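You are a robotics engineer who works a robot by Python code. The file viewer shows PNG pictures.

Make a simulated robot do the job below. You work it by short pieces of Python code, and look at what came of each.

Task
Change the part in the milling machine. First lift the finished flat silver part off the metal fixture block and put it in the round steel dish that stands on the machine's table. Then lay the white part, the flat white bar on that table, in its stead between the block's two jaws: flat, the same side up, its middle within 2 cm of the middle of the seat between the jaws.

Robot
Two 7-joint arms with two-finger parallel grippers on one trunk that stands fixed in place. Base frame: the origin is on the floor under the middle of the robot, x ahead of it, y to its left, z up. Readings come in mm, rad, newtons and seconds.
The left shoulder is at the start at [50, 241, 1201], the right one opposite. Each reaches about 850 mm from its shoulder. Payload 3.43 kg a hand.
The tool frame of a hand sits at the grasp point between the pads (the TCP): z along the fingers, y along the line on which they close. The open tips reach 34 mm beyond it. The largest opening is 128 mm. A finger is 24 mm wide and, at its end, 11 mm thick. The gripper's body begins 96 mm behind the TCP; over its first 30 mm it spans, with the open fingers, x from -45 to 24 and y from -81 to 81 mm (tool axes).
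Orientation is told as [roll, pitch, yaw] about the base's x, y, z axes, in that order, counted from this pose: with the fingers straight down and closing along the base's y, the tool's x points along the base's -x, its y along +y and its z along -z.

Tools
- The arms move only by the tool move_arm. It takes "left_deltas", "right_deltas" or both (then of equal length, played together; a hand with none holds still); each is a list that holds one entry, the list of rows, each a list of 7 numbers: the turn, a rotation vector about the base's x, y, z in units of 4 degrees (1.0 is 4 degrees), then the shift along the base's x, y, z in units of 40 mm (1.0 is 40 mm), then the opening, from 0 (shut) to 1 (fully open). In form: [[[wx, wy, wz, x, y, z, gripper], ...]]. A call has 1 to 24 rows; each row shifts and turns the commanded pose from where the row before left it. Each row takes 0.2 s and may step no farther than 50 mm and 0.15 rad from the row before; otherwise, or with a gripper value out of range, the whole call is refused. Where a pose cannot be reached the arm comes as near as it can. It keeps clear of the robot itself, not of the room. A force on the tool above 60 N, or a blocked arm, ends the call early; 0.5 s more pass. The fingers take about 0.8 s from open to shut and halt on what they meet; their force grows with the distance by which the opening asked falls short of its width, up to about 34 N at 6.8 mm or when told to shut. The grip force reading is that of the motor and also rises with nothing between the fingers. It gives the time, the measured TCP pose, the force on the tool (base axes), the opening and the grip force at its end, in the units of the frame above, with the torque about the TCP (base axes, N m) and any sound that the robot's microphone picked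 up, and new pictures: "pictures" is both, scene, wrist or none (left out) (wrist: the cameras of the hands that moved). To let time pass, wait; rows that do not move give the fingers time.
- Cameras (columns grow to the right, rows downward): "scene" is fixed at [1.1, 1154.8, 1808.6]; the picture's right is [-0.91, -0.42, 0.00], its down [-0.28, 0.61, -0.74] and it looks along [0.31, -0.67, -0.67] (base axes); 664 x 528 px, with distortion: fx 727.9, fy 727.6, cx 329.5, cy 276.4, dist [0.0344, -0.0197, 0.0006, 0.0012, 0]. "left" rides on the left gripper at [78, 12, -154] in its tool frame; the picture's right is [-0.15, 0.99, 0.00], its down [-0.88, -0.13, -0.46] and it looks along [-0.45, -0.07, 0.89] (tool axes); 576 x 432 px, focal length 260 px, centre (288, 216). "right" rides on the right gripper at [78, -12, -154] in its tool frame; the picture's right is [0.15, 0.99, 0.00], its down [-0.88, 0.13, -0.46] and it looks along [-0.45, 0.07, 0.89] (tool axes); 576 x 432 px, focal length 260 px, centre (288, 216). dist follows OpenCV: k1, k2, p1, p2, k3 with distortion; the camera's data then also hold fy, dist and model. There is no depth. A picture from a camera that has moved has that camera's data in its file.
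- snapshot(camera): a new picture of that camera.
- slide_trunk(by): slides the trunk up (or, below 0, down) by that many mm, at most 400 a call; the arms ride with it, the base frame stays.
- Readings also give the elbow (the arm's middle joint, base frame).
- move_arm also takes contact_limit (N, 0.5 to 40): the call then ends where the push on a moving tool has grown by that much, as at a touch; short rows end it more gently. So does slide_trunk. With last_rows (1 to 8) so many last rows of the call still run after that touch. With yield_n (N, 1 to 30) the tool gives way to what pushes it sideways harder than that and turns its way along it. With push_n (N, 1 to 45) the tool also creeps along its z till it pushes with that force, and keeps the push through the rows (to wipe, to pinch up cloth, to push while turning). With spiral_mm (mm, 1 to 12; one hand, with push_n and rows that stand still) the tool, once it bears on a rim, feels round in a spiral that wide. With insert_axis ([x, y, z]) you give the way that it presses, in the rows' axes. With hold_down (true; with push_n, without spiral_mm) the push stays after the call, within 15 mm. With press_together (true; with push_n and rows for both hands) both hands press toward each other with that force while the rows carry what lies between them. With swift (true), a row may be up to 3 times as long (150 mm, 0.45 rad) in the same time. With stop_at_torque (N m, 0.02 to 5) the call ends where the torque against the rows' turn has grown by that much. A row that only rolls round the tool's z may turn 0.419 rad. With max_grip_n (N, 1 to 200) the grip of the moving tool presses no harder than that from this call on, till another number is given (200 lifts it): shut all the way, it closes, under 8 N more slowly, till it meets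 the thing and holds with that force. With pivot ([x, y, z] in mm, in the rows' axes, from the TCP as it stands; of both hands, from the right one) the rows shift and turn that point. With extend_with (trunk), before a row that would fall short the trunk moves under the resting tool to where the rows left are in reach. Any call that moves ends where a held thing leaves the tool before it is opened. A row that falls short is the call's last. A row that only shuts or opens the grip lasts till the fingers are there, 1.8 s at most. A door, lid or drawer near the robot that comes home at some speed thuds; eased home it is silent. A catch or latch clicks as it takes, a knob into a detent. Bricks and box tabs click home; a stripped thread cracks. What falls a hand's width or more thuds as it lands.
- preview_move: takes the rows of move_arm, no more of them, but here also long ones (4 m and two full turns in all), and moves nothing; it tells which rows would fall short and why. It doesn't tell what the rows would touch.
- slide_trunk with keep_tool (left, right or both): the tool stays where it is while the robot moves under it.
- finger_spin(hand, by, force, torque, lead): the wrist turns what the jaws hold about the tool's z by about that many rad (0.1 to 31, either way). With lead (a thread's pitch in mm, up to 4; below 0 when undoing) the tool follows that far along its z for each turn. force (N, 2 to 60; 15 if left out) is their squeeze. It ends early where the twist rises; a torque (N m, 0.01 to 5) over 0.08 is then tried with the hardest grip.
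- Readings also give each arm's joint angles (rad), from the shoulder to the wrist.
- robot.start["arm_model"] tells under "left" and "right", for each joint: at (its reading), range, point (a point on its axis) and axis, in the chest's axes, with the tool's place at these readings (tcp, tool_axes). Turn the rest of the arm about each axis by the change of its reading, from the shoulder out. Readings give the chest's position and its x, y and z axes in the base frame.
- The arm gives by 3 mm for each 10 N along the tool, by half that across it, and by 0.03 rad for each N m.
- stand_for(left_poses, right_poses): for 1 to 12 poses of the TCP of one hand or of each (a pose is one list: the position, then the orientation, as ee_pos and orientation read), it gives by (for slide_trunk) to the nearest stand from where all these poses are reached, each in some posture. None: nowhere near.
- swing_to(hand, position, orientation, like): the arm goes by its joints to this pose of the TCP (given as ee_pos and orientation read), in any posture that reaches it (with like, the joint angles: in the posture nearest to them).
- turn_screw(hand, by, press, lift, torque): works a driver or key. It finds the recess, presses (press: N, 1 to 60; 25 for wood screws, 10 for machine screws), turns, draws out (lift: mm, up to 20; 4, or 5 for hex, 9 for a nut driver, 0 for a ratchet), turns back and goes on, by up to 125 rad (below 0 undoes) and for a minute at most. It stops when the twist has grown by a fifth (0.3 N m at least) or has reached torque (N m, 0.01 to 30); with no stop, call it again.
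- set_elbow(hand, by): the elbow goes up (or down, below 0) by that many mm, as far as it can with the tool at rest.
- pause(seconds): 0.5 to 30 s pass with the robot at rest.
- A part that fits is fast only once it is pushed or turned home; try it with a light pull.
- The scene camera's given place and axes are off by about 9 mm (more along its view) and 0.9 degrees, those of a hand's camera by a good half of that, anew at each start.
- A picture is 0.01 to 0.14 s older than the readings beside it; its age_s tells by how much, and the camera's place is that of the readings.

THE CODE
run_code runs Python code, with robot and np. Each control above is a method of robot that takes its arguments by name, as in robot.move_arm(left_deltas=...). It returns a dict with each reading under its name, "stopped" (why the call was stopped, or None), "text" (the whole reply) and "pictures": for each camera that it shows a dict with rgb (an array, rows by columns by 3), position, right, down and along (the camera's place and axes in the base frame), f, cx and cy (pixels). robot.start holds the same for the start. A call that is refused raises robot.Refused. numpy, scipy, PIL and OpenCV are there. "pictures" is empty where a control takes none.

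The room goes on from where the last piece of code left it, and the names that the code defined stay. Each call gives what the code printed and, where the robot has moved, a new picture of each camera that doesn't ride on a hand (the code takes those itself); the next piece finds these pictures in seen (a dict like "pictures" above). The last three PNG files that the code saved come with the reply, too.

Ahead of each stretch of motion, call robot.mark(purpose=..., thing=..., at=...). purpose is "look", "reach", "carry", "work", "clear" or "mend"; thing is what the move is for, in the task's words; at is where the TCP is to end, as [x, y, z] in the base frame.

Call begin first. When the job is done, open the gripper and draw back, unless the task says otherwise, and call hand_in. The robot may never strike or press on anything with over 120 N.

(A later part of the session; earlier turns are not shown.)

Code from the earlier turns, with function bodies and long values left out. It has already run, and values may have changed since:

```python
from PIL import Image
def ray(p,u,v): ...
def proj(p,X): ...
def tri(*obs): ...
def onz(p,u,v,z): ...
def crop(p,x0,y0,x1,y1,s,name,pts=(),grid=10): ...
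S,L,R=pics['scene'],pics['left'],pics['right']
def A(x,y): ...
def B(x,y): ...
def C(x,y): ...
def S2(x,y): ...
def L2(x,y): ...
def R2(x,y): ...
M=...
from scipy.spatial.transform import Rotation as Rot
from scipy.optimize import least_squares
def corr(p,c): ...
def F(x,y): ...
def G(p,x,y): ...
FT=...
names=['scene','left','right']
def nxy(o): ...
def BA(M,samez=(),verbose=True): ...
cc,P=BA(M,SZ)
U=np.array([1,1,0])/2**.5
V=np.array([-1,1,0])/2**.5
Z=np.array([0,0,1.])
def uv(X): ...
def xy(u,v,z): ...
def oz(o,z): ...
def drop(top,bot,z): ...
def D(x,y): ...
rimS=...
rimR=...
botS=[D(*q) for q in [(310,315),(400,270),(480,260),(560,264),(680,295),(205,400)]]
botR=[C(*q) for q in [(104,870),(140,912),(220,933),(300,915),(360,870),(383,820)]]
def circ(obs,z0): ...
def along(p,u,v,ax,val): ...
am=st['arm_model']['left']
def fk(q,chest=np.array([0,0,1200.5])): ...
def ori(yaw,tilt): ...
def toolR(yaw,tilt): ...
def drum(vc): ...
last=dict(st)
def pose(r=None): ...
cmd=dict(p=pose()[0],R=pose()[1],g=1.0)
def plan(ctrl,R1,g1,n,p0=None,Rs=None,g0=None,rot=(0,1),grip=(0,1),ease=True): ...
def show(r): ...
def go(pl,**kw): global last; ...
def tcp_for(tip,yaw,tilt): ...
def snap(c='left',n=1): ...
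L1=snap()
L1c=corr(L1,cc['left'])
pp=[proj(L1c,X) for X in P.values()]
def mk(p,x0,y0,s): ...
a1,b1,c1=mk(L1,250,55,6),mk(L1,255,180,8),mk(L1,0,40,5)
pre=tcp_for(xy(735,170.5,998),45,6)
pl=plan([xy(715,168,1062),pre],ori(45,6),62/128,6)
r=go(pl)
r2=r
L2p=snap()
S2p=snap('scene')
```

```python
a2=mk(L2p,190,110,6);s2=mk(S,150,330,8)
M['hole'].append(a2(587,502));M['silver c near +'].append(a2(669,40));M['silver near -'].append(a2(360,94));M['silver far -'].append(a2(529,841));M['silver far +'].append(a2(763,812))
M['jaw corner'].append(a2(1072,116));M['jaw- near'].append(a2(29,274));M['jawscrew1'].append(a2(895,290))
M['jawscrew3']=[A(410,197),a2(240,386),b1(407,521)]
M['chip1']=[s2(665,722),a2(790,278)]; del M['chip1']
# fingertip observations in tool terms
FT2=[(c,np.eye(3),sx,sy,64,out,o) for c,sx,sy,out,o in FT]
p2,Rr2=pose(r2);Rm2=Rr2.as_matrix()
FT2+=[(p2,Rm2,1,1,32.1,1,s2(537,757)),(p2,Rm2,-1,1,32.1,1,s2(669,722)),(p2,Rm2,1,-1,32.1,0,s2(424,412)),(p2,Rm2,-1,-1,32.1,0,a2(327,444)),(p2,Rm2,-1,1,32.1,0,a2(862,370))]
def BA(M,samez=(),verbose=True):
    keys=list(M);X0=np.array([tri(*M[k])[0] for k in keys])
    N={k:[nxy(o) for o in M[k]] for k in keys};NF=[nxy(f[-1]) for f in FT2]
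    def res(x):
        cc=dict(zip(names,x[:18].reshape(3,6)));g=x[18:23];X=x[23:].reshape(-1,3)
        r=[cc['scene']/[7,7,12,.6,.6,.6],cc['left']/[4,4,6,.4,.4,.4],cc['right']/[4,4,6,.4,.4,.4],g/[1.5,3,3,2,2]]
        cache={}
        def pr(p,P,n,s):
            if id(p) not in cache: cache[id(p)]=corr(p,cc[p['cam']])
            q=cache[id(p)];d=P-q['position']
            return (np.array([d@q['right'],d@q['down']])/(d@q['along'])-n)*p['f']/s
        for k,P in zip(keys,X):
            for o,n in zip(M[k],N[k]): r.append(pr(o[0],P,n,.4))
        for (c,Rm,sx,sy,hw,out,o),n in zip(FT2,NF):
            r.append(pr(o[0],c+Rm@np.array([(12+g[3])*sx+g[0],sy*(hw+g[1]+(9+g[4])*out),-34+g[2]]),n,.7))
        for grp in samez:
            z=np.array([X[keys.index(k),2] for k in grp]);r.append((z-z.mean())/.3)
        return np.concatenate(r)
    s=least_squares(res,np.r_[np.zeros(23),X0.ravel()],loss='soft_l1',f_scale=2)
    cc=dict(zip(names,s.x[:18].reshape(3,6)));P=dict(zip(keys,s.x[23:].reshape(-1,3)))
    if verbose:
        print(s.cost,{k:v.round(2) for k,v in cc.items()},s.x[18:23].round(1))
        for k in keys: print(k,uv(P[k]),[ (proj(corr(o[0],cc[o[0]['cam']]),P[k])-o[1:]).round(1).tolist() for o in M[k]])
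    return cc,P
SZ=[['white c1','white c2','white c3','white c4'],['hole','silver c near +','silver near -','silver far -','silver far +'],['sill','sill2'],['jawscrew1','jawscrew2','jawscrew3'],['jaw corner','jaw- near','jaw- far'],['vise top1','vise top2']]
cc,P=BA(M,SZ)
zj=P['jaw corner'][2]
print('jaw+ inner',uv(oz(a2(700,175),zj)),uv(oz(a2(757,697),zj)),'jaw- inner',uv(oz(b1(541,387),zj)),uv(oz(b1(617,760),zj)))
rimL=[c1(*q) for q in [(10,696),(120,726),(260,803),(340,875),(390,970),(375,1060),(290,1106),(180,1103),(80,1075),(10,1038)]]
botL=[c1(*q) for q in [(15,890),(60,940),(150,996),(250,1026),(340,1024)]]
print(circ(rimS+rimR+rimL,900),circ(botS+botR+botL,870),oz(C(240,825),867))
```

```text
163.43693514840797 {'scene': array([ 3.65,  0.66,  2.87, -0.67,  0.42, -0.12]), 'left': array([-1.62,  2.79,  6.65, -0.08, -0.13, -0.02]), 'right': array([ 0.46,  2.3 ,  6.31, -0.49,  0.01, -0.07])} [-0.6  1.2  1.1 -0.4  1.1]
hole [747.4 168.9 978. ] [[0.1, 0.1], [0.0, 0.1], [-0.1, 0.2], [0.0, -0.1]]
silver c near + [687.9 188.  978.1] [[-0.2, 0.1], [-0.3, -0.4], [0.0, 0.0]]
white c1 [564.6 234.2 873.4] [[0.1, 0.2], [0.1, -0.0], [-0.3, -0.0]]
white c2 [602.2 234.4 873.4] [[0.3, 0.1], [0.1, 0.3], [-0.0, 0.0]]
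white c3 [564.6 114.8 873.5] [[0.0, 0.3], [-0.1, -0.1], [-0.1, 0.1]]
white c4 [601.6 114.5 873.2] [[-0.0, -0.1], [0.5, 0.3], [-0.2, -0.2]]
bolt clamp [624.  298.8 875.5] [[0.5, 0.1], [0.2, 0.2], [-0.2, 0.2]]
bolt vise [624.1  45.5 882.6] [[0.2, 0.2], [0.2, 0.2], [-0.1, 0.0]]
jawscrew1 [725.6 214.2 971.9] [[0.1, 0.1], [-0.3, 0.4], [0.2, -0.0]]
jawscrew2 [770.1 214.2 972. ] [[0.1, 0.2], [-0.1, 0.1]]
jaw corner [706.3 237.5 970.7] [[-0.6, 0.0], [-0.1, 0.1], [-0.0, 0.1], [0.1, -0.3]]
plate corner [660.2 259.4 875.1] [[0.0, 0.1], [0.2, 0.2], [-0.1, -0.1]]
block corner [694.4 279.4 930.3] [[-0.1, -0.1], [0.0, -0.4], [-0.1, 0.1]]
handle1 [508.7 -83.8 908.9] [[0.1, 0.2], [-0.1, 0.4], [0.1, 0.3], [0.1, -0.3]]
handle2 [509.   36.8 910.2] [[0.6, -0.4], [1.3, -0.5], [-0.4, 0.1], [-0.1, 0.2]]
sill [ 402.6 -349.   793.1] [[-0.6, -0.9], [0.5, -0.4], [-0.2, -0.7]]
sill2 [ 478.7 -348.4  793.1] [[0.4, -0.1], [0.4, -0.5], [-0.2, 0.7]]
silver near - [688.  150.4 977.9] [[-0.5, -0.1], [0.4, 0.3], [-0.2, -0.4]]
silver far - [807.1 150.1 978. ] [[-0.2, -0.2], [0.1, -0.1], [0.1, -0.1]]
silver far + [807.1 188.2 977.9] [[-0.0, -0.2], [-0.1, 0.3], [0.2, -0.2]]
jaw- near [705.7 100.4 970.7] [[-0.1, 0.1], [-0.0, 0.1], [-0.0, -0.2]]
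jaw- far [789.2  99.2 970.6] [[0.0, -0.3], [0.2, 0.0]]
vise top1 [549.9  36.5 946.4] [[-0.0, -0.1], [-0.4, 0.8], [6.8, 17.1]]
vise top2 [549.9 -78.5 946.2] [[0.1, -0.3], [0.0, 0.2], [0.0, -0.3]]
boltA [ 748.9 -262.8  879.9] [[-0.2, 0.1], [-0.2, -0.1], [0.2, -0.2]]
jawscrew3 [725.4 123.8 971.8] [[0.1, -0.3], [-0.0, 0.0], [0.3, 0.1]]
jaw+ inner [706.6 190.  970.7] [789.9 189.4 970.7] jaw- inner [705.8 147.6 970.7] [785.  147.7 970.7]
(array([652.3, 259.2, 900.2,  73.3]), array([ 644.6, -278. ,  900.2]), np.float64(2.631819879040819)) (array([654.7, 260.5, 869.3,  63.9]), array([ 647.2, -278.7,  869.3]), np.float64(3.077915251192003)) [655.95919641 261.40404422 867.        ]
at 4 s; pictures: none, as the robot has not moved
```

```python
M['vise top1']=M['vise top1'][:2]
cc,P=BA(M,SZ,False);print(uv(P['hole']),uv(P['jaw corner']),uv(P['jaw- near']))
cmd.update(p=pose()[0],R=pose()[1])
tgt=tcp_for(xy(736,169.2,972.4),45,6)
pl=plan([tgt],ori(45,6),52/128,5,grip=(0,.2))
r=go(pl,contact_limit=5);r3=r;L3=snap();S3=snap('scene');print(uv(tgt))
crop(L3,190,100,400,280,6,'a.png')
crop(S3,150,330,290,480,8,'b.png')
```

```text
[747.3 168.9 978.2] [706.2 237.5 971. ] [705.6 100.4 971. ]
stopped None t 5.8 tcp [ 401.1  636.9 1005.4] uv [ 734.   166.7 1005.4] rpy [ 0.1 -6.3 45.1] F [1.5, 1.7, 0.0] M [0.04, -0.05, 0.04] open 52.0 0.0 q [-0.326, 1.812, 0.159, 1.333, -1.368, 1.37, -2.539] elbow uv [ 446.3  314.7 1269.2] chest [-0.3, -0.0, 1200.8]
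  | left joints allow a turn about the tool's z of: [0.349, -6.109]
[ 732.4  169.2 1006.2]
at 6 s; pictures: scene, a.png, b.png
```

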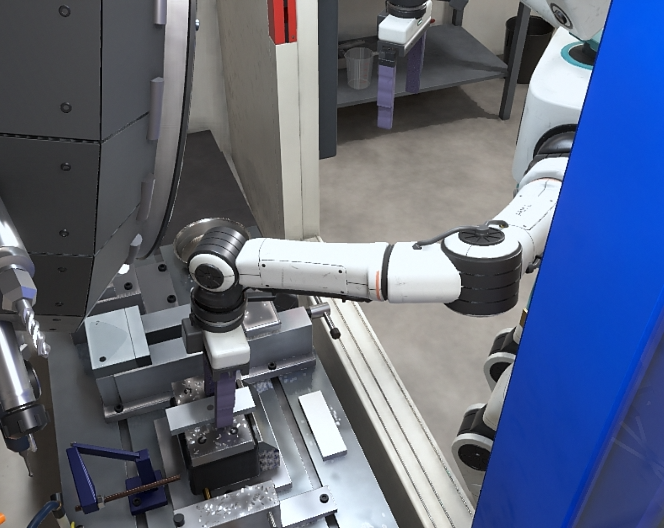

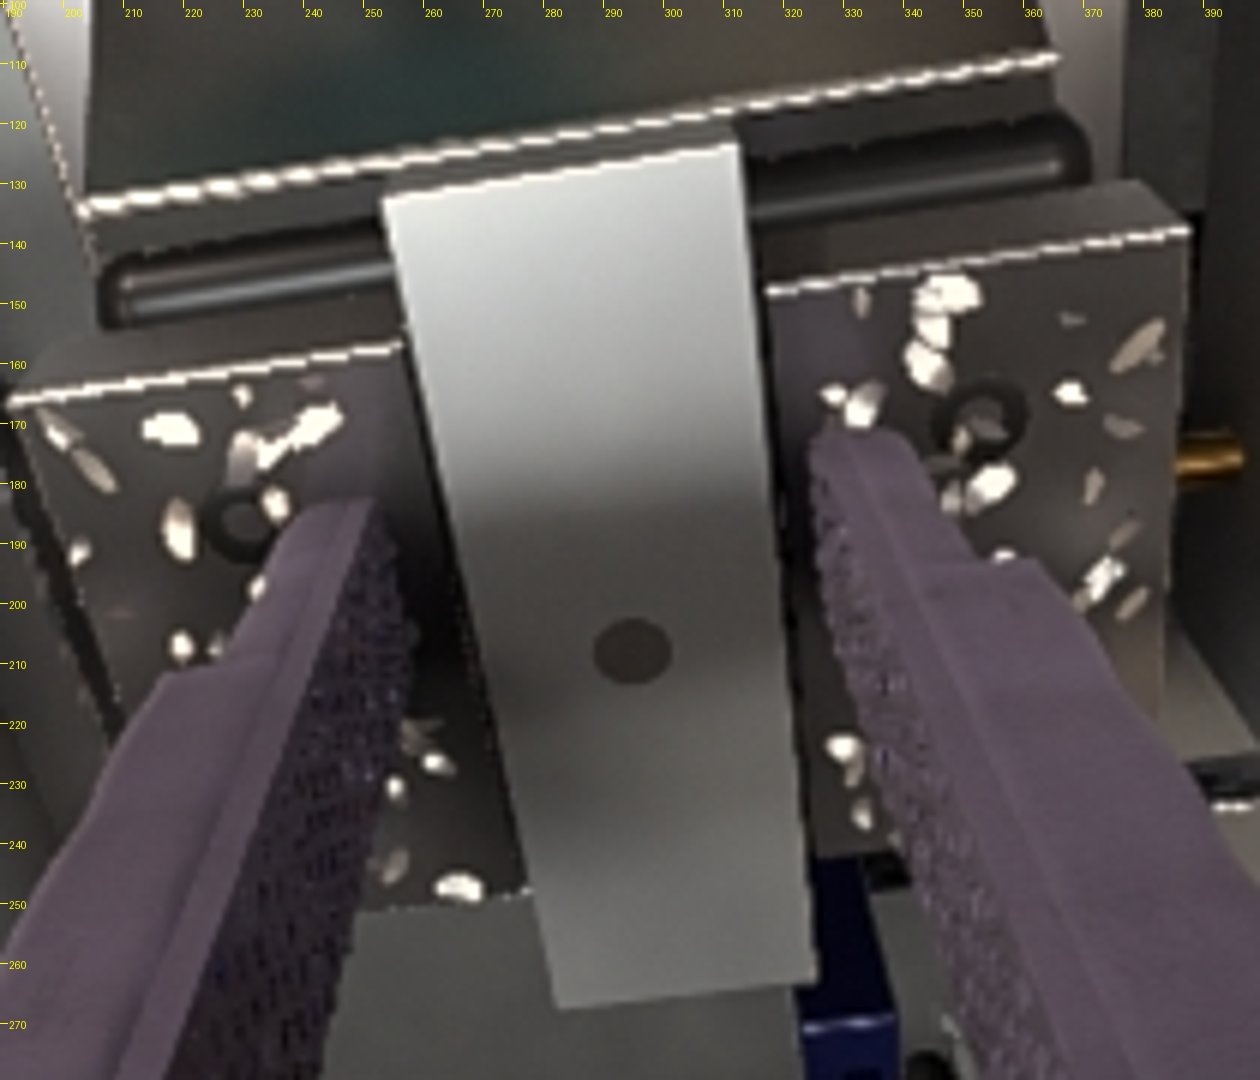

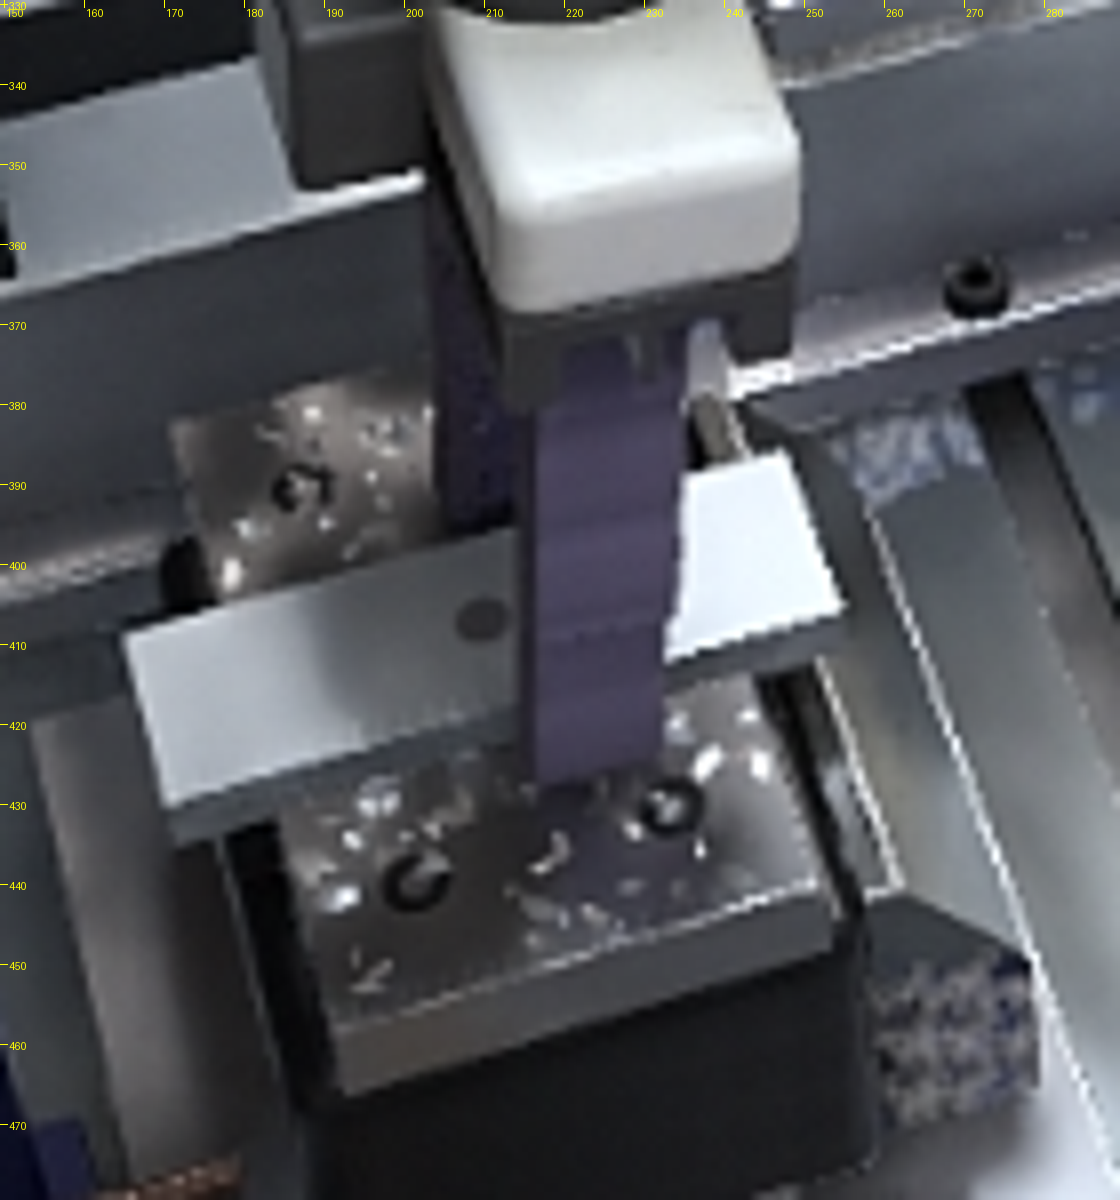

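```python
cmd.update(p=xy(732.7,167.6,1005.4),R=ori(45,6))
pl=plan([xy(732.7,169.6,1005.4)],ori(45,6),0,1)
r=go(pl);r4=r
if 32<r['left_opening']<40 and not r['stopped']:
    robot.mark(purpose='carry',thing='finished silver part',at=[641,260,908])
    pl=plan([xy(732.7,169.6,1022),xy(728,169.6,1032)],ori(45,6),0,4)
    r=go(pl,contact_limit=15);r5=r
L4=snap();S4=snap('scene')
crop(L4,190,100,400,280,6,'a.png')
crop(S4,150,330,290,480,8,'b.png')
```

```text
stopped None t 6.9 tcp [ 398.1  638.2 1005.2] uv [ 732.8  169.8 1005.2] rpy [ 0.1 -6.3 45. ] F [-0.3, 0.0, -0.4] M [-0.05, 0.03, 0.0] open 37.5 33.7 q [-0.309, 1.805, 0.15, 1.333, -1.377, 1.377, -2.545] elbow uv [ 446.4  316.6 1265.8] chest [-0.3, -0.0, 1200.7]
  | left joints allow a turn about the tool's z of: [0.349, -6.109]
stopped None t 8.4 tcp [ 395.4  635.6 1033.6] uv [ 729.   169.8 1033.6] rpy [ 0.1 -6.3 45. ] F [-0.4, 0.1, -2.1] M [-0.02, 0.02, 0.02] open 37.5 34.3 q [-0.225, 1.817, 0.138, 1.344, -1.379, 1.447, -2.538] elbow uv [ 442.8  319.9 1272.8] chest [-0.3, 0.1, 1200.7]
  | left joints allow a turn about the tool's z of: [0.349, -6.109]
at 8 s; pictures: scene, a.png, b.png
```

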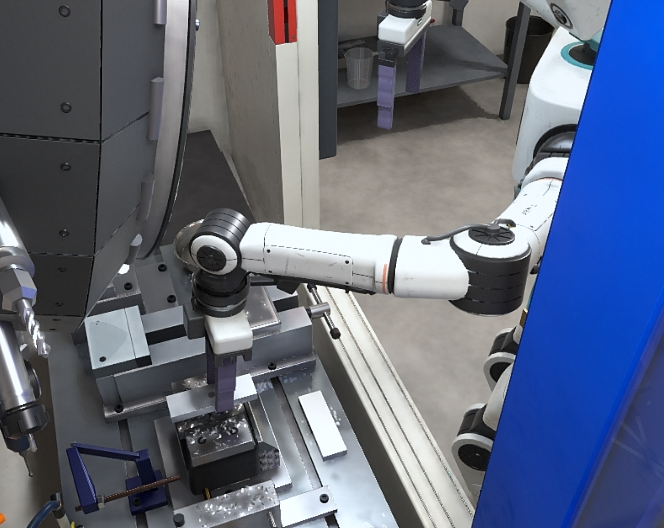

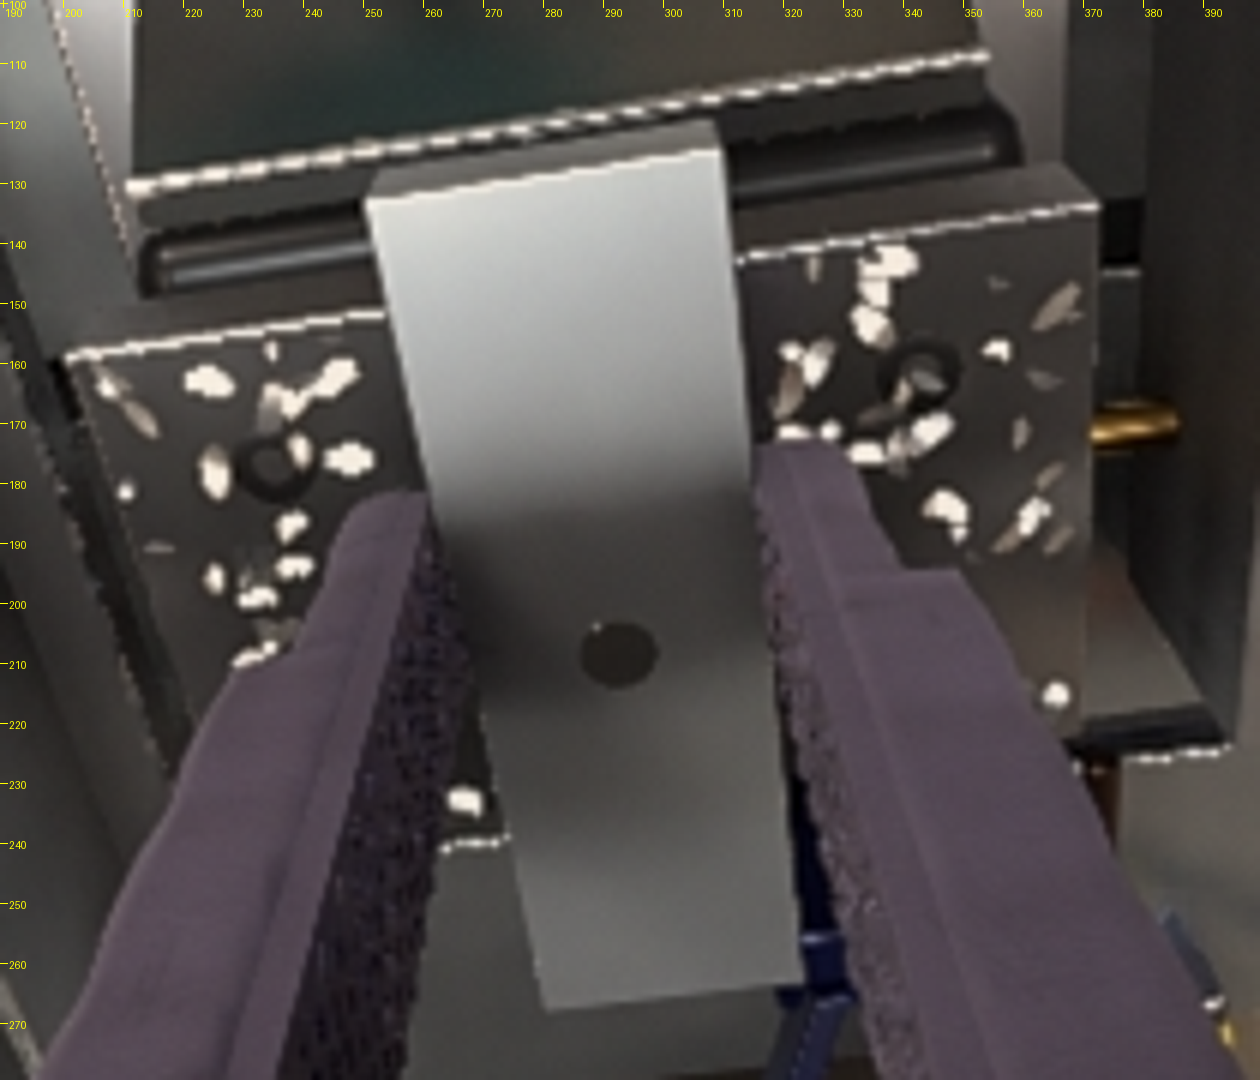

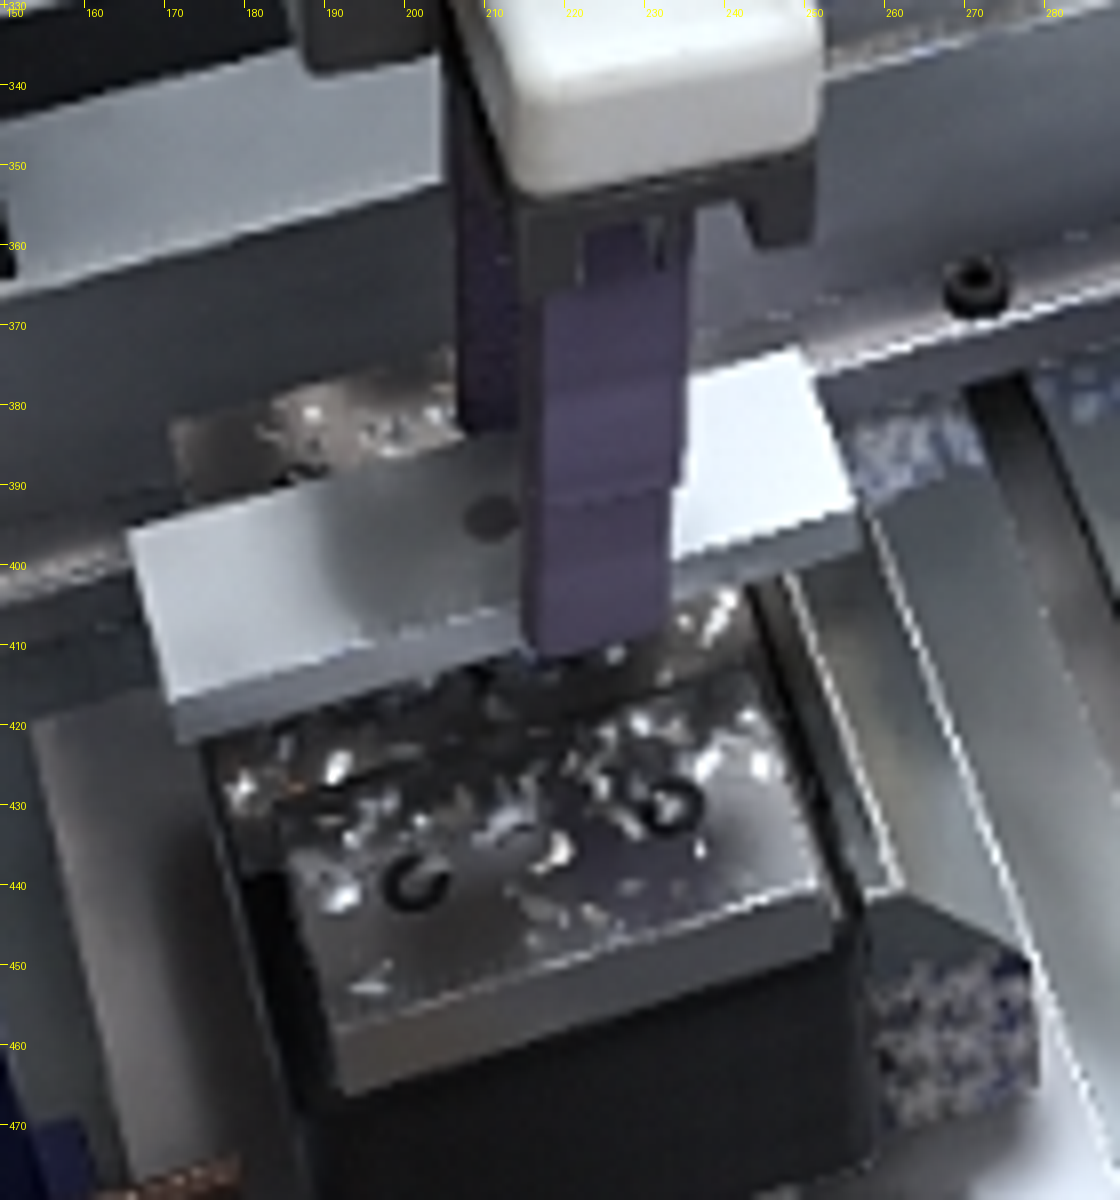

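```python
def hd(yaw): return np.array([np.cos(np.radians(yaw)),np.sin(np.radians(yaw)),0])
dish=np.array([653.5,260,0]);hov=dish-13.7*hd(20)+[0,0,956]
pl=plan([xy(650,90,1040),xy(615,-150,1045),hov+[0,0,110],hov],ori(20,6),0,18,rot=(0,.8))
print([uv(p).tolist() for p in pl['ps']])
pv=robot.preview_move(left_deltas=[pl['rows']+[[0,0,0,0,0,-1.25,0]]]);print(pv['text'])
if 'every row' in pv['text']:
    r=go(pl);r6=r
    L5=snap();S5=snap('scene')
    crop(L5,170,80,410,310,5,'a.png')
    crop(S5,150,180,290,300,8,'b.png')
    crop(S5,155,360,275,480,10,'c.png')
```

```text
[[728.0, 169.6, 1032.0], [720.3, 161.0, 1032.8], [710.0, 146.9, 1033.9], [698.5, 127.5, 1035.2], [686.9, 103.3, 1036.6], [675.7, 74.8, 1038.1], [665.5, 42.9, 1039.6], [656.4, 8.4, 1040.9], [648.6, -28.0, 1042.1], [642.2, -65.3, 1042.8], [637.2, -102.9, 1042.7], [633.6, -139.9, 1041.4], [631.5, -175.4, 1038.2], [630.6, -208.3, 1032.0], [631.0, -236.8, 1021.1], [632.1, -257.7, 1004.4], [633.0, -268.4, 984.7], [633.4, -271.9, 967.6], [633.5, -272.5, 956.0]]
left hand would fall short: row 14, 15, 16, 17, 19 (row 14: joint 1, 2 at its end (1 is at the shoulder); short by 20.0 mm and 0.0 rad; another posture of the arm reaches the last pose; with extend_with the robot looks for a place from which the rows are in reach)
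at 8 s; pictures: scene
```

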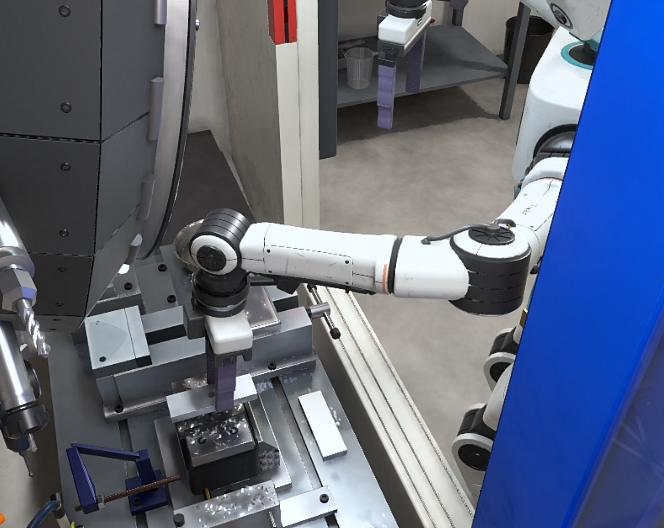

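```python
rng=np.array(am['range']);q0=np.array(last['left_joint angles'])
print(fk(q0)[1],pose()[0],fk(q0)[0][3],last['left_elbow'])
def ik(p,Rm,q1,qi):
    def r(x):
        _,t,Rt=fk(np.r_[q1,x]);return np.r_[t-p,300*Rot.from_matrix(Rt@Rm.T).as_rotvec()]
    s=least_squares(r,np.clip(qi[1:],rng[1:,0]+.01,rng[1:,1]-.01),bounds=(rng[1:,0],rng[1:,1]));return np.r_[q1,s.x],s.cost
pc=[(toolR(45,6.3).T@(U*(13.7+a*60)+V*b*19-39*Z)) for a in (-1,1) for b in (-1,1)]
def sim(qa,qb,n=11):
    out=[]
    for s in np.linspace(0,1,n):
        pts,t,Rt=fk(qa+(qb-qa)*s);cs=np.array([t+Rt@c for c in pc])
        out.append([*uv(t),cs[:,2].min(),*uv(pts[5]),*uv(pts[3]),np.degrees(np.arccos((Rt@toolR(45,6.3).T@Z)[2]))])
    return np.array(out)
np.set_printoptions(suppress=True,linewidth=200)
for name,p,yaw in [('v60',xy(670,60,1045),38),('v-50',xy(650,-50,1045),32),('v-200',xy(635,-200,1040),22),('dish',np.array([*hov[:2],1020]),20)]:
    for q1 in (0.3,0.6,0.9,1.1,1.3,1.5):
        q,c=ik(p,toolR(yaw,6),q1,np.array([q1,1.1,-q1,1.4,-1.3,1.6,-2.2]))
        if c<1e-3:
            o=sim(q0,q);print(name,q.round(2),'minz',o[:,3].min().round(),'maxz',o[:,2].max().round(),'max wrist u',o[:,4].max().round(),'tilt',o[:,10].max().round(1),'mid',o[5,:3],'elbow',o[-1,7:10])
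```

```text
[ 395.73748281  634.12994599 1032.15781505] [ 395.4  635.6 1033.6] [  86.77717613  541.14928503 1272.26431098] [86.9, 539.3, 1272.8]
v60 [ 0.9   1.26 -0.46  1.61 -1.85  1.96 -2.32] minz 963.0 maxz 1045.0 max wrist u 703.0 tilt 5.2 mid [ 687.9  157.6 1008.7] elbow [ 478.   276.2 1149.8]
v60 [ 1.1   1.34 -0.75  1.61 -1.75  1.87 -2.3 ] minz 962.0 maxz 1045.0 max wrist u 703.0 tilt 5.5 mid [ 687.9  158.7 1008.3] elbow [ 475.4  287.5 1174.8]
v60 [ 1.3   1.37 -1.    1.61 -1.7   1.81 -2.29] minz 959.0 maxz 1045.0 max wrist u 703.0 tilt 6.1 mid [ 687.2  159.7 1005.8] elbow [ 473.4  292.6 1190.1]
v60 [ 1.5   1.39 -1.24  1.61 -1.66  1.77 -2.28] minz 954.0 maxz 1045.0 max wrist u 703.0 tilt 6.8 mid [ 686.   159.9 1002.1] elbow [ 471.8  295.7 1201.7]
v-50 [ 1.3   1.07 -0.93  1.55 -1.81  1.9  -2.2 ] minz 918.0 maxz 1045.0 max wrist u 703.0 tilt 11.2 mid [677.5 121.7 969.9] elbow [ 506.2  207.7 1168.1]
v-50 [ 1.5   1.12 -1.22  1.55 -1.7   1.8  -2.18] minz 914.0 maxz 1045.0 max wrist u 703.0 tilt 12.4 mid [676.  115.5 966.6] elbow [ 505.3  218.  1196.5]
v-200 [ 1.3   0.55 -0.77  1.2  -2.16  1.99 -2.37] minz 848.0 maxz 1040.0 max wrist u 716.0 tilt 16.6 mid [687.2  87.4 906.2] elbow [ 500.2   54.9 1141.9]
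v-200 [ 1.5   0.67 -1.18  1.2  -1.84  1.8  -2.28] minz 844.0 maxz 1040.0 max wrist u 716.0 tilt 20.0 mid [678.6  68.4 904.7] elbow [ 511.4   79.8 1190. ]
dish [ 1.3   0.24 -0.53  0.87 -2.56  1.94 -2.57] minz 802.0 maxz 1032.0 max wrist u 736.0 tilt 16.8 mid [712.8  84.3 864.1] elbow [ 460.6  -30.6 1135.9]
dish [ 1.5   0.41 -1.16  0.87 -1.95  1.74 -2.39] minz 793.0 maxz 1032.0 max wrist u 732.0 tilt 23.6 mid [686.2  52.4 857.9] elbow [ 486.9    3.4 1187.8]
at 8 s; pictures: none, as the robot has not moved
```

```python
def tryp(ctrl,n=18,yaw=20):
    pl=plan(ctrl,ori(yaw,6),0,n,rot=(0,.8))
    return robot.preview_move(left_deltas=[pl['rows']+[[0,0,0,0,0,-1.25,0]]])['text'][:130]
for c1_,c2_ in [((600,170,1040),(580,-100,1040)),((540,200,1040),(540,-50,1040)),((500,200,1020),(500,0,1010)),((560,220,960),(500,100,1000)),((650,90,1140),(600,-150,1140)),((728,0,1040),(660,-150,1040)),((450,200,950),(400,0,980))]:
    print(c1_,c2_,tryp([xy(*c1_),xy(*c2_),hov+[0,0,110],hov],22))
```

```text
(600, 170, 1040) (580, -100, 1040) left hand would fall short: row 17, 18, 19, 20, 21, 23 (row 17: joint 1, 2 at its end (1 is at the shoulder); short by 8.0 mm and 
(540, 200, 1040) (540, -50, 1040) left hand would fall short: row 18, 19, 20, 21, 23 (row 18: joint 1, 2 at its end (1 is at the shoulder); short by 21.0 mm and 0.0
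(500, 200, 1020) (500, 0, 1010) left hand would fall short: row 18, 19, 20, 21, 23 (row 18: joint 1, 2 at its end (1 is at the shoulder); short by 13.0 mm and 0.0
(560, 220, 960) (500, 100, 1000) every row is in reach
(650, 90, 1140) (600, -150, 1140) left hand would fall short: row 17, 18, 19, 20, 22, 23 (row 17: joint 1, 2 at its end (1 is at the shoulder); short by 29.0 mm and
(728, 0, 1040) (660, -150, 1040) left hand would fall short: row 16, 17, 18, 19, 20, 22, 23 (row 16: joint 1, 2 at its end (1 is at the shoulder); short by 6.0 mm 
(450, 200, 950) (400, 0, 980) every row is in reach
at 8 s; pictures: scene
```

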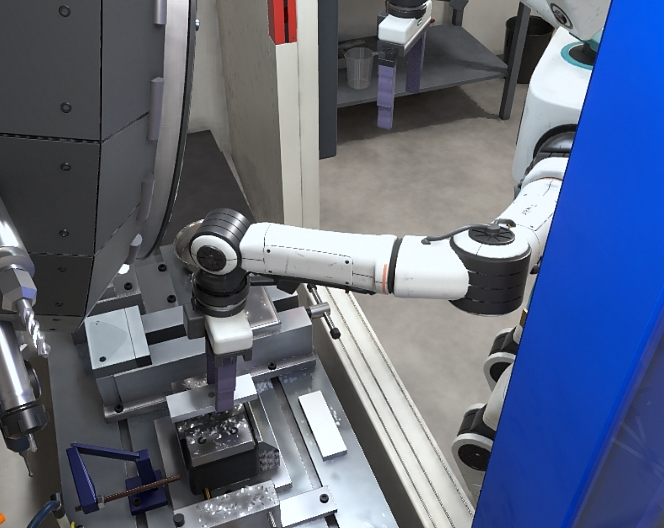

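```python
for name,p,yaw in [('here',xy(728,170,1032),45),('a',xy(700,170,1032),45),('b',xy(680,160,1032),43),('c',xy(660,150,1032),42),('d',xy(640,130,1032),40),('e',xy(620,100,1032),38)]:
    qi=q0.copy()
    for q1 in (-.2,0.1,0.4,0.7,1.0,1.3,1.6):
        qi[2]-=q1-qi[0]
        q,c=ik(p,toolR(yaw,6),q1,qi);qi=q.copy()
        print(name,q.round(2),round(c,3),'elbow',uv(fk(q)[0][3]))
```

```text
here [-0.2   1.9  -0.    1.34 -1.26  1.36 -2.57] 0.0 elbow [ 441.2  314.3 1295.6]
here [ 0.1   1.66 -0.    1.42 -1.56  1.57 -2.51] 108.726 elbow [ 436.4  341.4 1229.7]
here [ 0.4   1.4  -0.    1.41 -1.87  1.83 -2.55] 69.535 elbow [ 449.5  323.6 1159.6]
here [ 0.7   1.4  -0.31  1.34 -1.86  1.84 -2.56] 0.0 elbow [ 458.3  313.2 1167.7]
here [ 1.    1.47 -0.71  1.34 -1.75  1.75 -2.54] 0.0 elbow [ 454.9  320.6 1189.6]
here [ 1.3   1.49 -1.06  1.34 -1.71  1.72 -2.54] 0.0 elbow [ 453.5  322.8 1198.9]
here [ 1.6   1.5  -1.39  1.34 -1.68  1.69 -2.53] 0.0 elbow [ 452.5  323.9 1205.4]
a [-0.2   1.55  0.43  1.49 -1.68  1.72 -2.46] 0.0 elbow [ 438.   341.6 1198.8]
a [ 0.1   1.51  0.18  1.49 -1.72  1.76 -2.47] 0.0 elbow [ 439.8  339.2 1187.8]
a [ 0.4   1.61 -0.23  1.49 -1.61  1.66 -2.46] 0.0 elbow [ 435.5  343.8 1215.5]
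a [ 0.7   1.59 -0.51  1.49 -1.64  1.68 -2.46] 0.0 elbow [ 436.5  343.1 1208.6]
a [ 1.    1.58 -0.8   1.49 -1.65  1.69 -2.46] 0.0 elbow [ 436.8  342.8 1206.5]
a [ 1.3   1.58 -1.09  1.49 -1.65  1.7  -2.46] 0.0 elbow [ 437.   342.7 1205.4]
a [ 1.6   1.58 -1.39  1.49 -1.66  1.7  -2.46] 0.0 elbow [ 437.1  342.5 1204.6]
b [-0.2   1.48  0.5   1.59 -1.73  1.8  -2.43] 0.0 elbow [ 434.3  344.6 1178.6]
b [ 0.1   1.38  0.31  1.59 -1.84  1.9  -2.46] 0.0 elbow [ 439.1  334.1 1150.2]
b [ 0.4   1.73 -0.34  1.59 -1.49  1.55 -2.42] 0.0 elbow [ 423.9  351.6 1246.3]
b [ 0.7   1.65 -0.56  1.59 -1.57  1.63 -2.42] 0.0 elbow [ 427.4  351.8 1222.8]
b [ 1.    1.63 -0.82  1.59 -1.61  1.67 -2.42] 0.0 elbow [ 428.8  351.1 1213.5]
b [ 1.3   1.62 -1.1   1.59 -1.62  1.69 -2.42] 0.0 elbow [ 429.6  350.5 1208.2]
b [ 1.6   1.61 -1.39  1.59 -1.64  1.7  -2.42] 0.0 elbow [ 430.2  350.  1204.3]
c [-0.2   1.43  0.55  1.69 -1.75  1.85 -2.39] 0.0 elbow [ 430.9  346.1 1163.7]
c [ 0.1   1.3   0.38  1.69 -1.89  1.99 -2.42] 0.0 elbow [ 437.   329.6 1128. ]
c [ 0.4   1.32  0.07  1.6  -1.89  2.01 -2.43] 196.216 elbow [ 452.2  314.5 1139.7]
c [ 0.7   1.7  -0.59  1.69 -1.53  1.6  -2.37] 0.0 elbow [ 419.6  358.1 1234. ]
c [ 1.    1.66 -0.84  1.69 -1.57  1.65 -2.37] 0.0 elbow [ 421.9  357.6 1219.2]
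c [ 1.3   1.65 -1.11  1.69 -1.6   1.68 -2.37] 0.0 elbow [ 423.3  356.8 1210.5]
c [ 1.6   1.64 -1.39  1.69 -1.62  1.71 -2.37] 0.0 elbow [ 424.3  356.  1204. ]
d [-0.2   1.43  0.54  1.78 -1.73  1.86 -2.32] 0.0 elbow [ 431.   346.  1163.7]
d [ 0.1   1.3   0.36  1.78 -1.85  2.   -2.36] 0.0 elbow [ 436.9  329.1 1126.2]
d [ 0.4   1.33  0.04  1.7  -1.83  2.01 -2.35] 206.582 elbow [ 452.   315.2 1141.2]
d [ 0.7   1.7  -0.58  1.78 -1.52  1.6  -2.31] 0.0 elbow [ 419.7  358.  1234. ]
d [ 1.    1.66 -0.83  1.78 -1.56  1.65 -2.31] 0.0 elbow [ 422.1  357.4 1219.2]
d [ 1.3   1.65 -1.11  1.78 -1.59  1.69 -2.31] 0.0 elbow [ 423.5  356.6 1210.5]
d [ 1.6   1.64 -1.39  1.78 -1.61  1.71 -2.31] 0.0 elbow [ 424.5  355.8 1204.1]
e [-0.2   1.5   0.47  1.86 -1.65  1.79 -2.23] 0.0 elbow [ 435.5  343.7 1184.1]
e [ 0.1   1.4   0.25  1.86 -1.72  1.89 -2.24] 0.0 elbow [ 439.6  335.  1156. ]
e [ 0.4   1.7  -0.29  1.86 -1.5   1.58 -2.23] 0.0 elbow [ 426.5  350.2 1240.6]
e [ 0.7   1.63 -0.53  1.86 -1.56  1.66 -2.23] 0.0 elbow [ 430.   349.4 1219. ]
e [ 1.    1.61 -0.81  1.86 -1.58  1.69 -2.23] 0.0 elbow [ 431.3  348.7 1211.6]
e [ 1.3   1.61 -1.09  1.86 -1.59  1.7  -2.23] 0.0 elbow [ 431.9  348.1 1207.4]
e [ 1.6   1.6  -1.39  1.86 -1.59  1.71 -2.23] 0.0 elbow [ 432.4  347.7 1204.4]
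at 8 s; pictures: none, as the robot has not moved
```

```python
pl=plan([xy(680,165,1034),xy(640,128,1034)],ori(40,6),0,5)
r=go(pl)
dz=1218-r['left_elbow'][2]
r=robot.set_elbow(hand='left',by=float(dz));last=r;show(r)
pl=plan([xy(615,-150,1045),hov+[0,0,110],hov],ori(20,6),0,16,rot=(0,.8))
pv=robot.preview_move(left_deltas=[pl['rows']+[[0,0,0,0,0,-1.25,0]]]);print(pv['text'])
L5=snap();S5=snap('scene')
Image.fromarray(L5['rgb']).resize((1152,864),Image.LANCZOS).save('a.png')
crop(S5,155,360,275,480,10,'c.png')
```

```text
stopped None t 9.9 tcp [ 363.3  543.3 1031.4] uv [ 641.1  127.3 1031.4] rpy [ 0.1 -6.1 40. ] F [0.0, 0.4, -2.0] M [-0.02, 0.0, 0.01] open 37.5 33.7 q [0.382, 1.806, -0.368, 1.785, -1.431, 1.475, -2.313] elbow uv [ 415.1  356.9 1268.1] chest [-0.1, 0.2, 1200.7]
  | left joints allow a turn about the tool's z of: [0.698, -5.76]
stopped None t 11.2 tcp [ 362.1  543.4 1032.6] uv [ 640.3  128.2 1032.6] rpy [ 0.1 -6.2 40. ] F [-0.3, -0.5, -1.8] M [-0.04, -0.02, -0.03] open 37.5 34.1 q [0.831, 1.676, -0.684, 1.784, -1.552, 1.63, -2.304] elbow uv [ 422.8  357.9 1227. ] chest [-0.3, 0.1, 1200.5]
every row is in reach
at 11 s; pictures: scene, a.png, c.png
```

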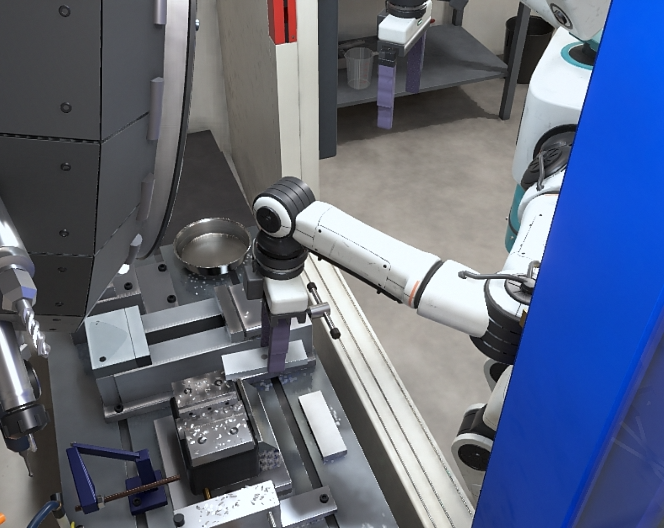

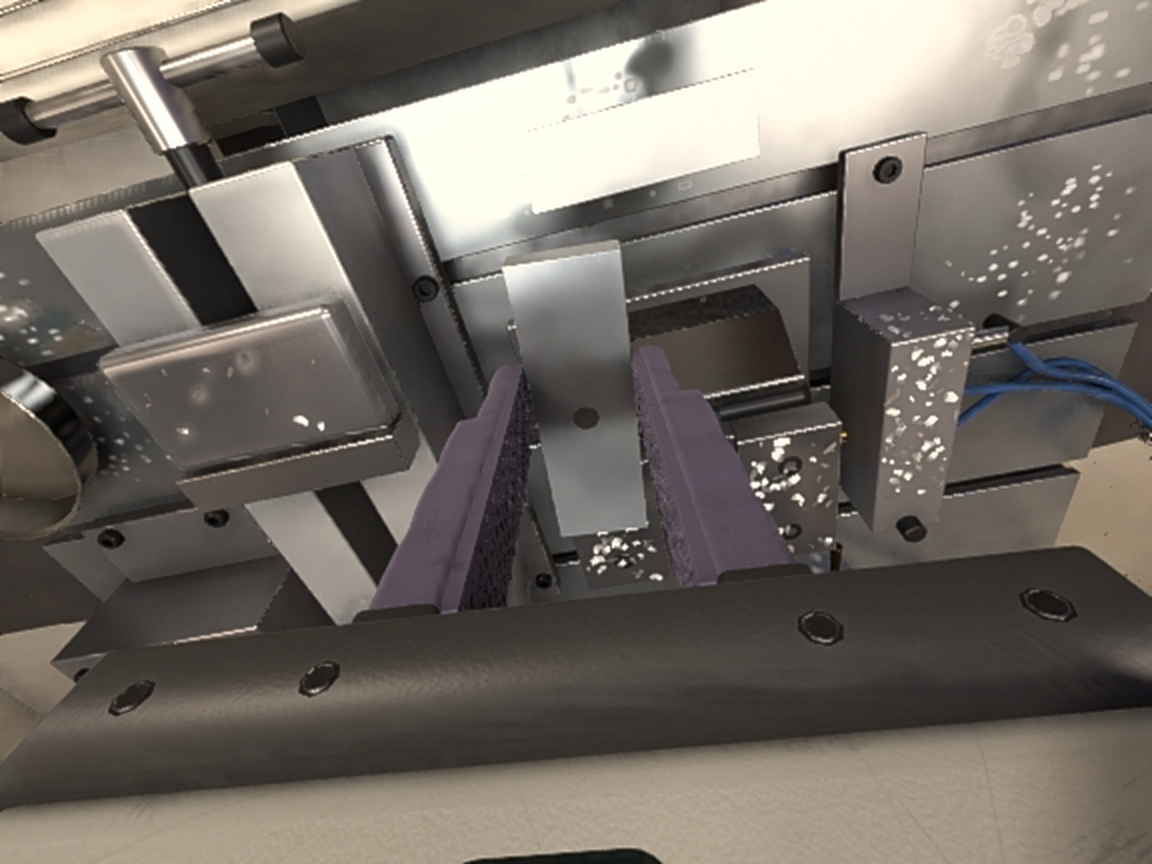

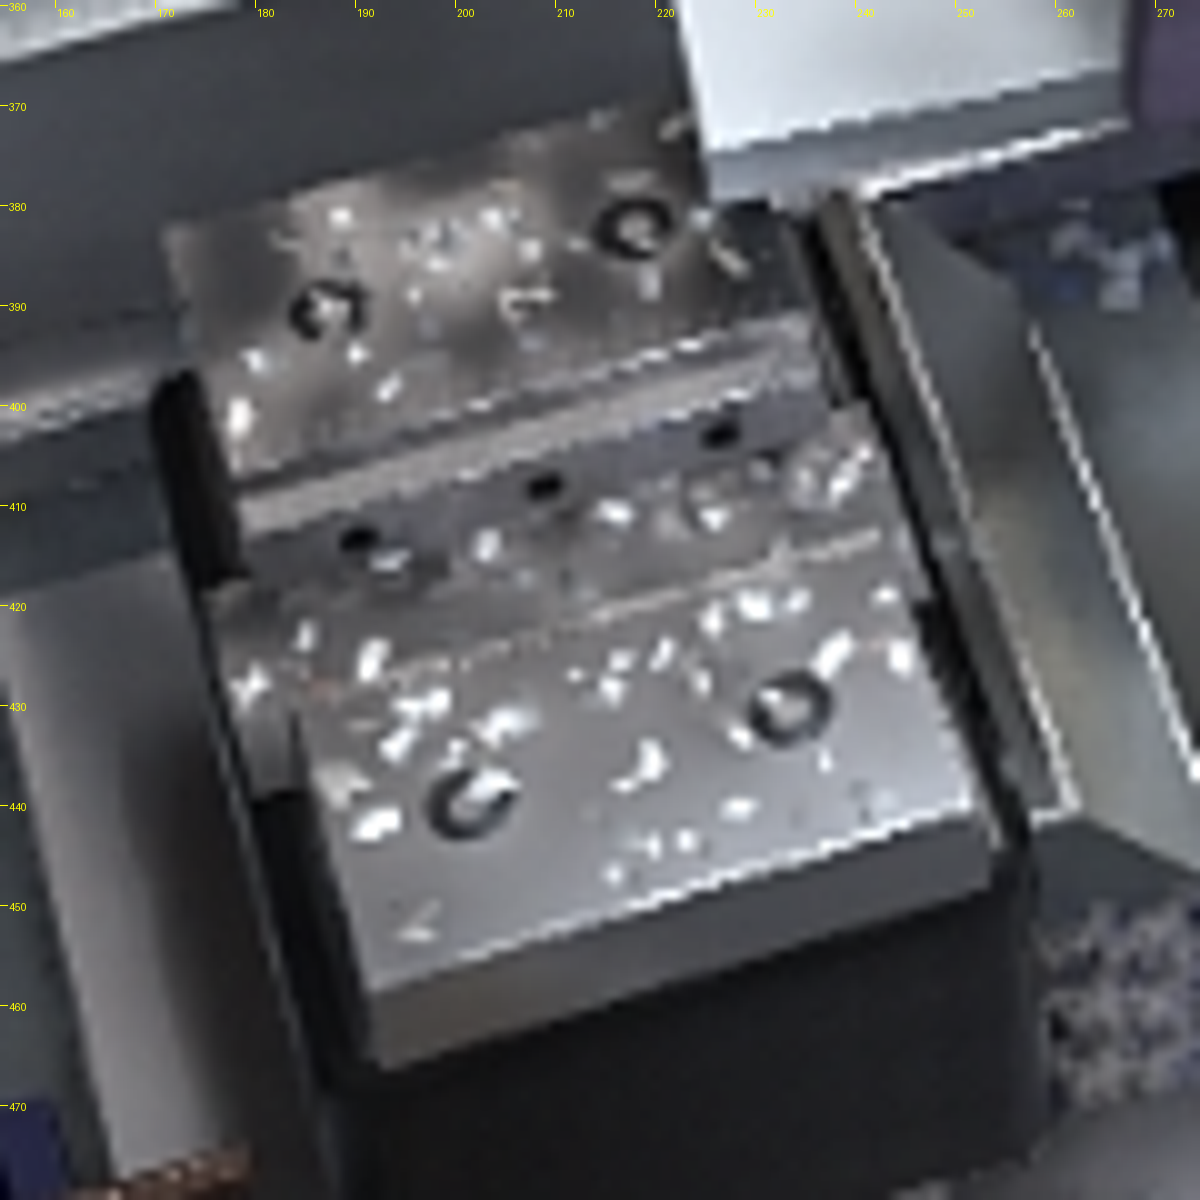

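```python
r=go(pl);r6=r;print(hov)
L6=snap();S6=snap('scene')
crop(L6,170,80,410,310,5,'a.png')
crop(S6,150,180,290,300,8,'b.png')
```

```text
stopped None t 14.8 tcp [639.9 253.5 955.8] uv [ 631.7 -273.2  955.8] rpy [ 0.1 -6.4 20. ] F [-0.4, -0.5, -2.1] M [0.0, 0.01, 0.0] open 37.5 33.7 q [1.424, 0.436, -1.269, 0.913, -1.904, 1.599, -2.354] elbow uv [ 490.1   12.  1162.4] chest [1.0, -0.7, 1200.0]
  | left joints allow a turn about the tool's z of: [0.524, -5.585]
[640.6262111  255.31432404 956.        ]
at 15 s; pictures: scene, a.png, b.png
```

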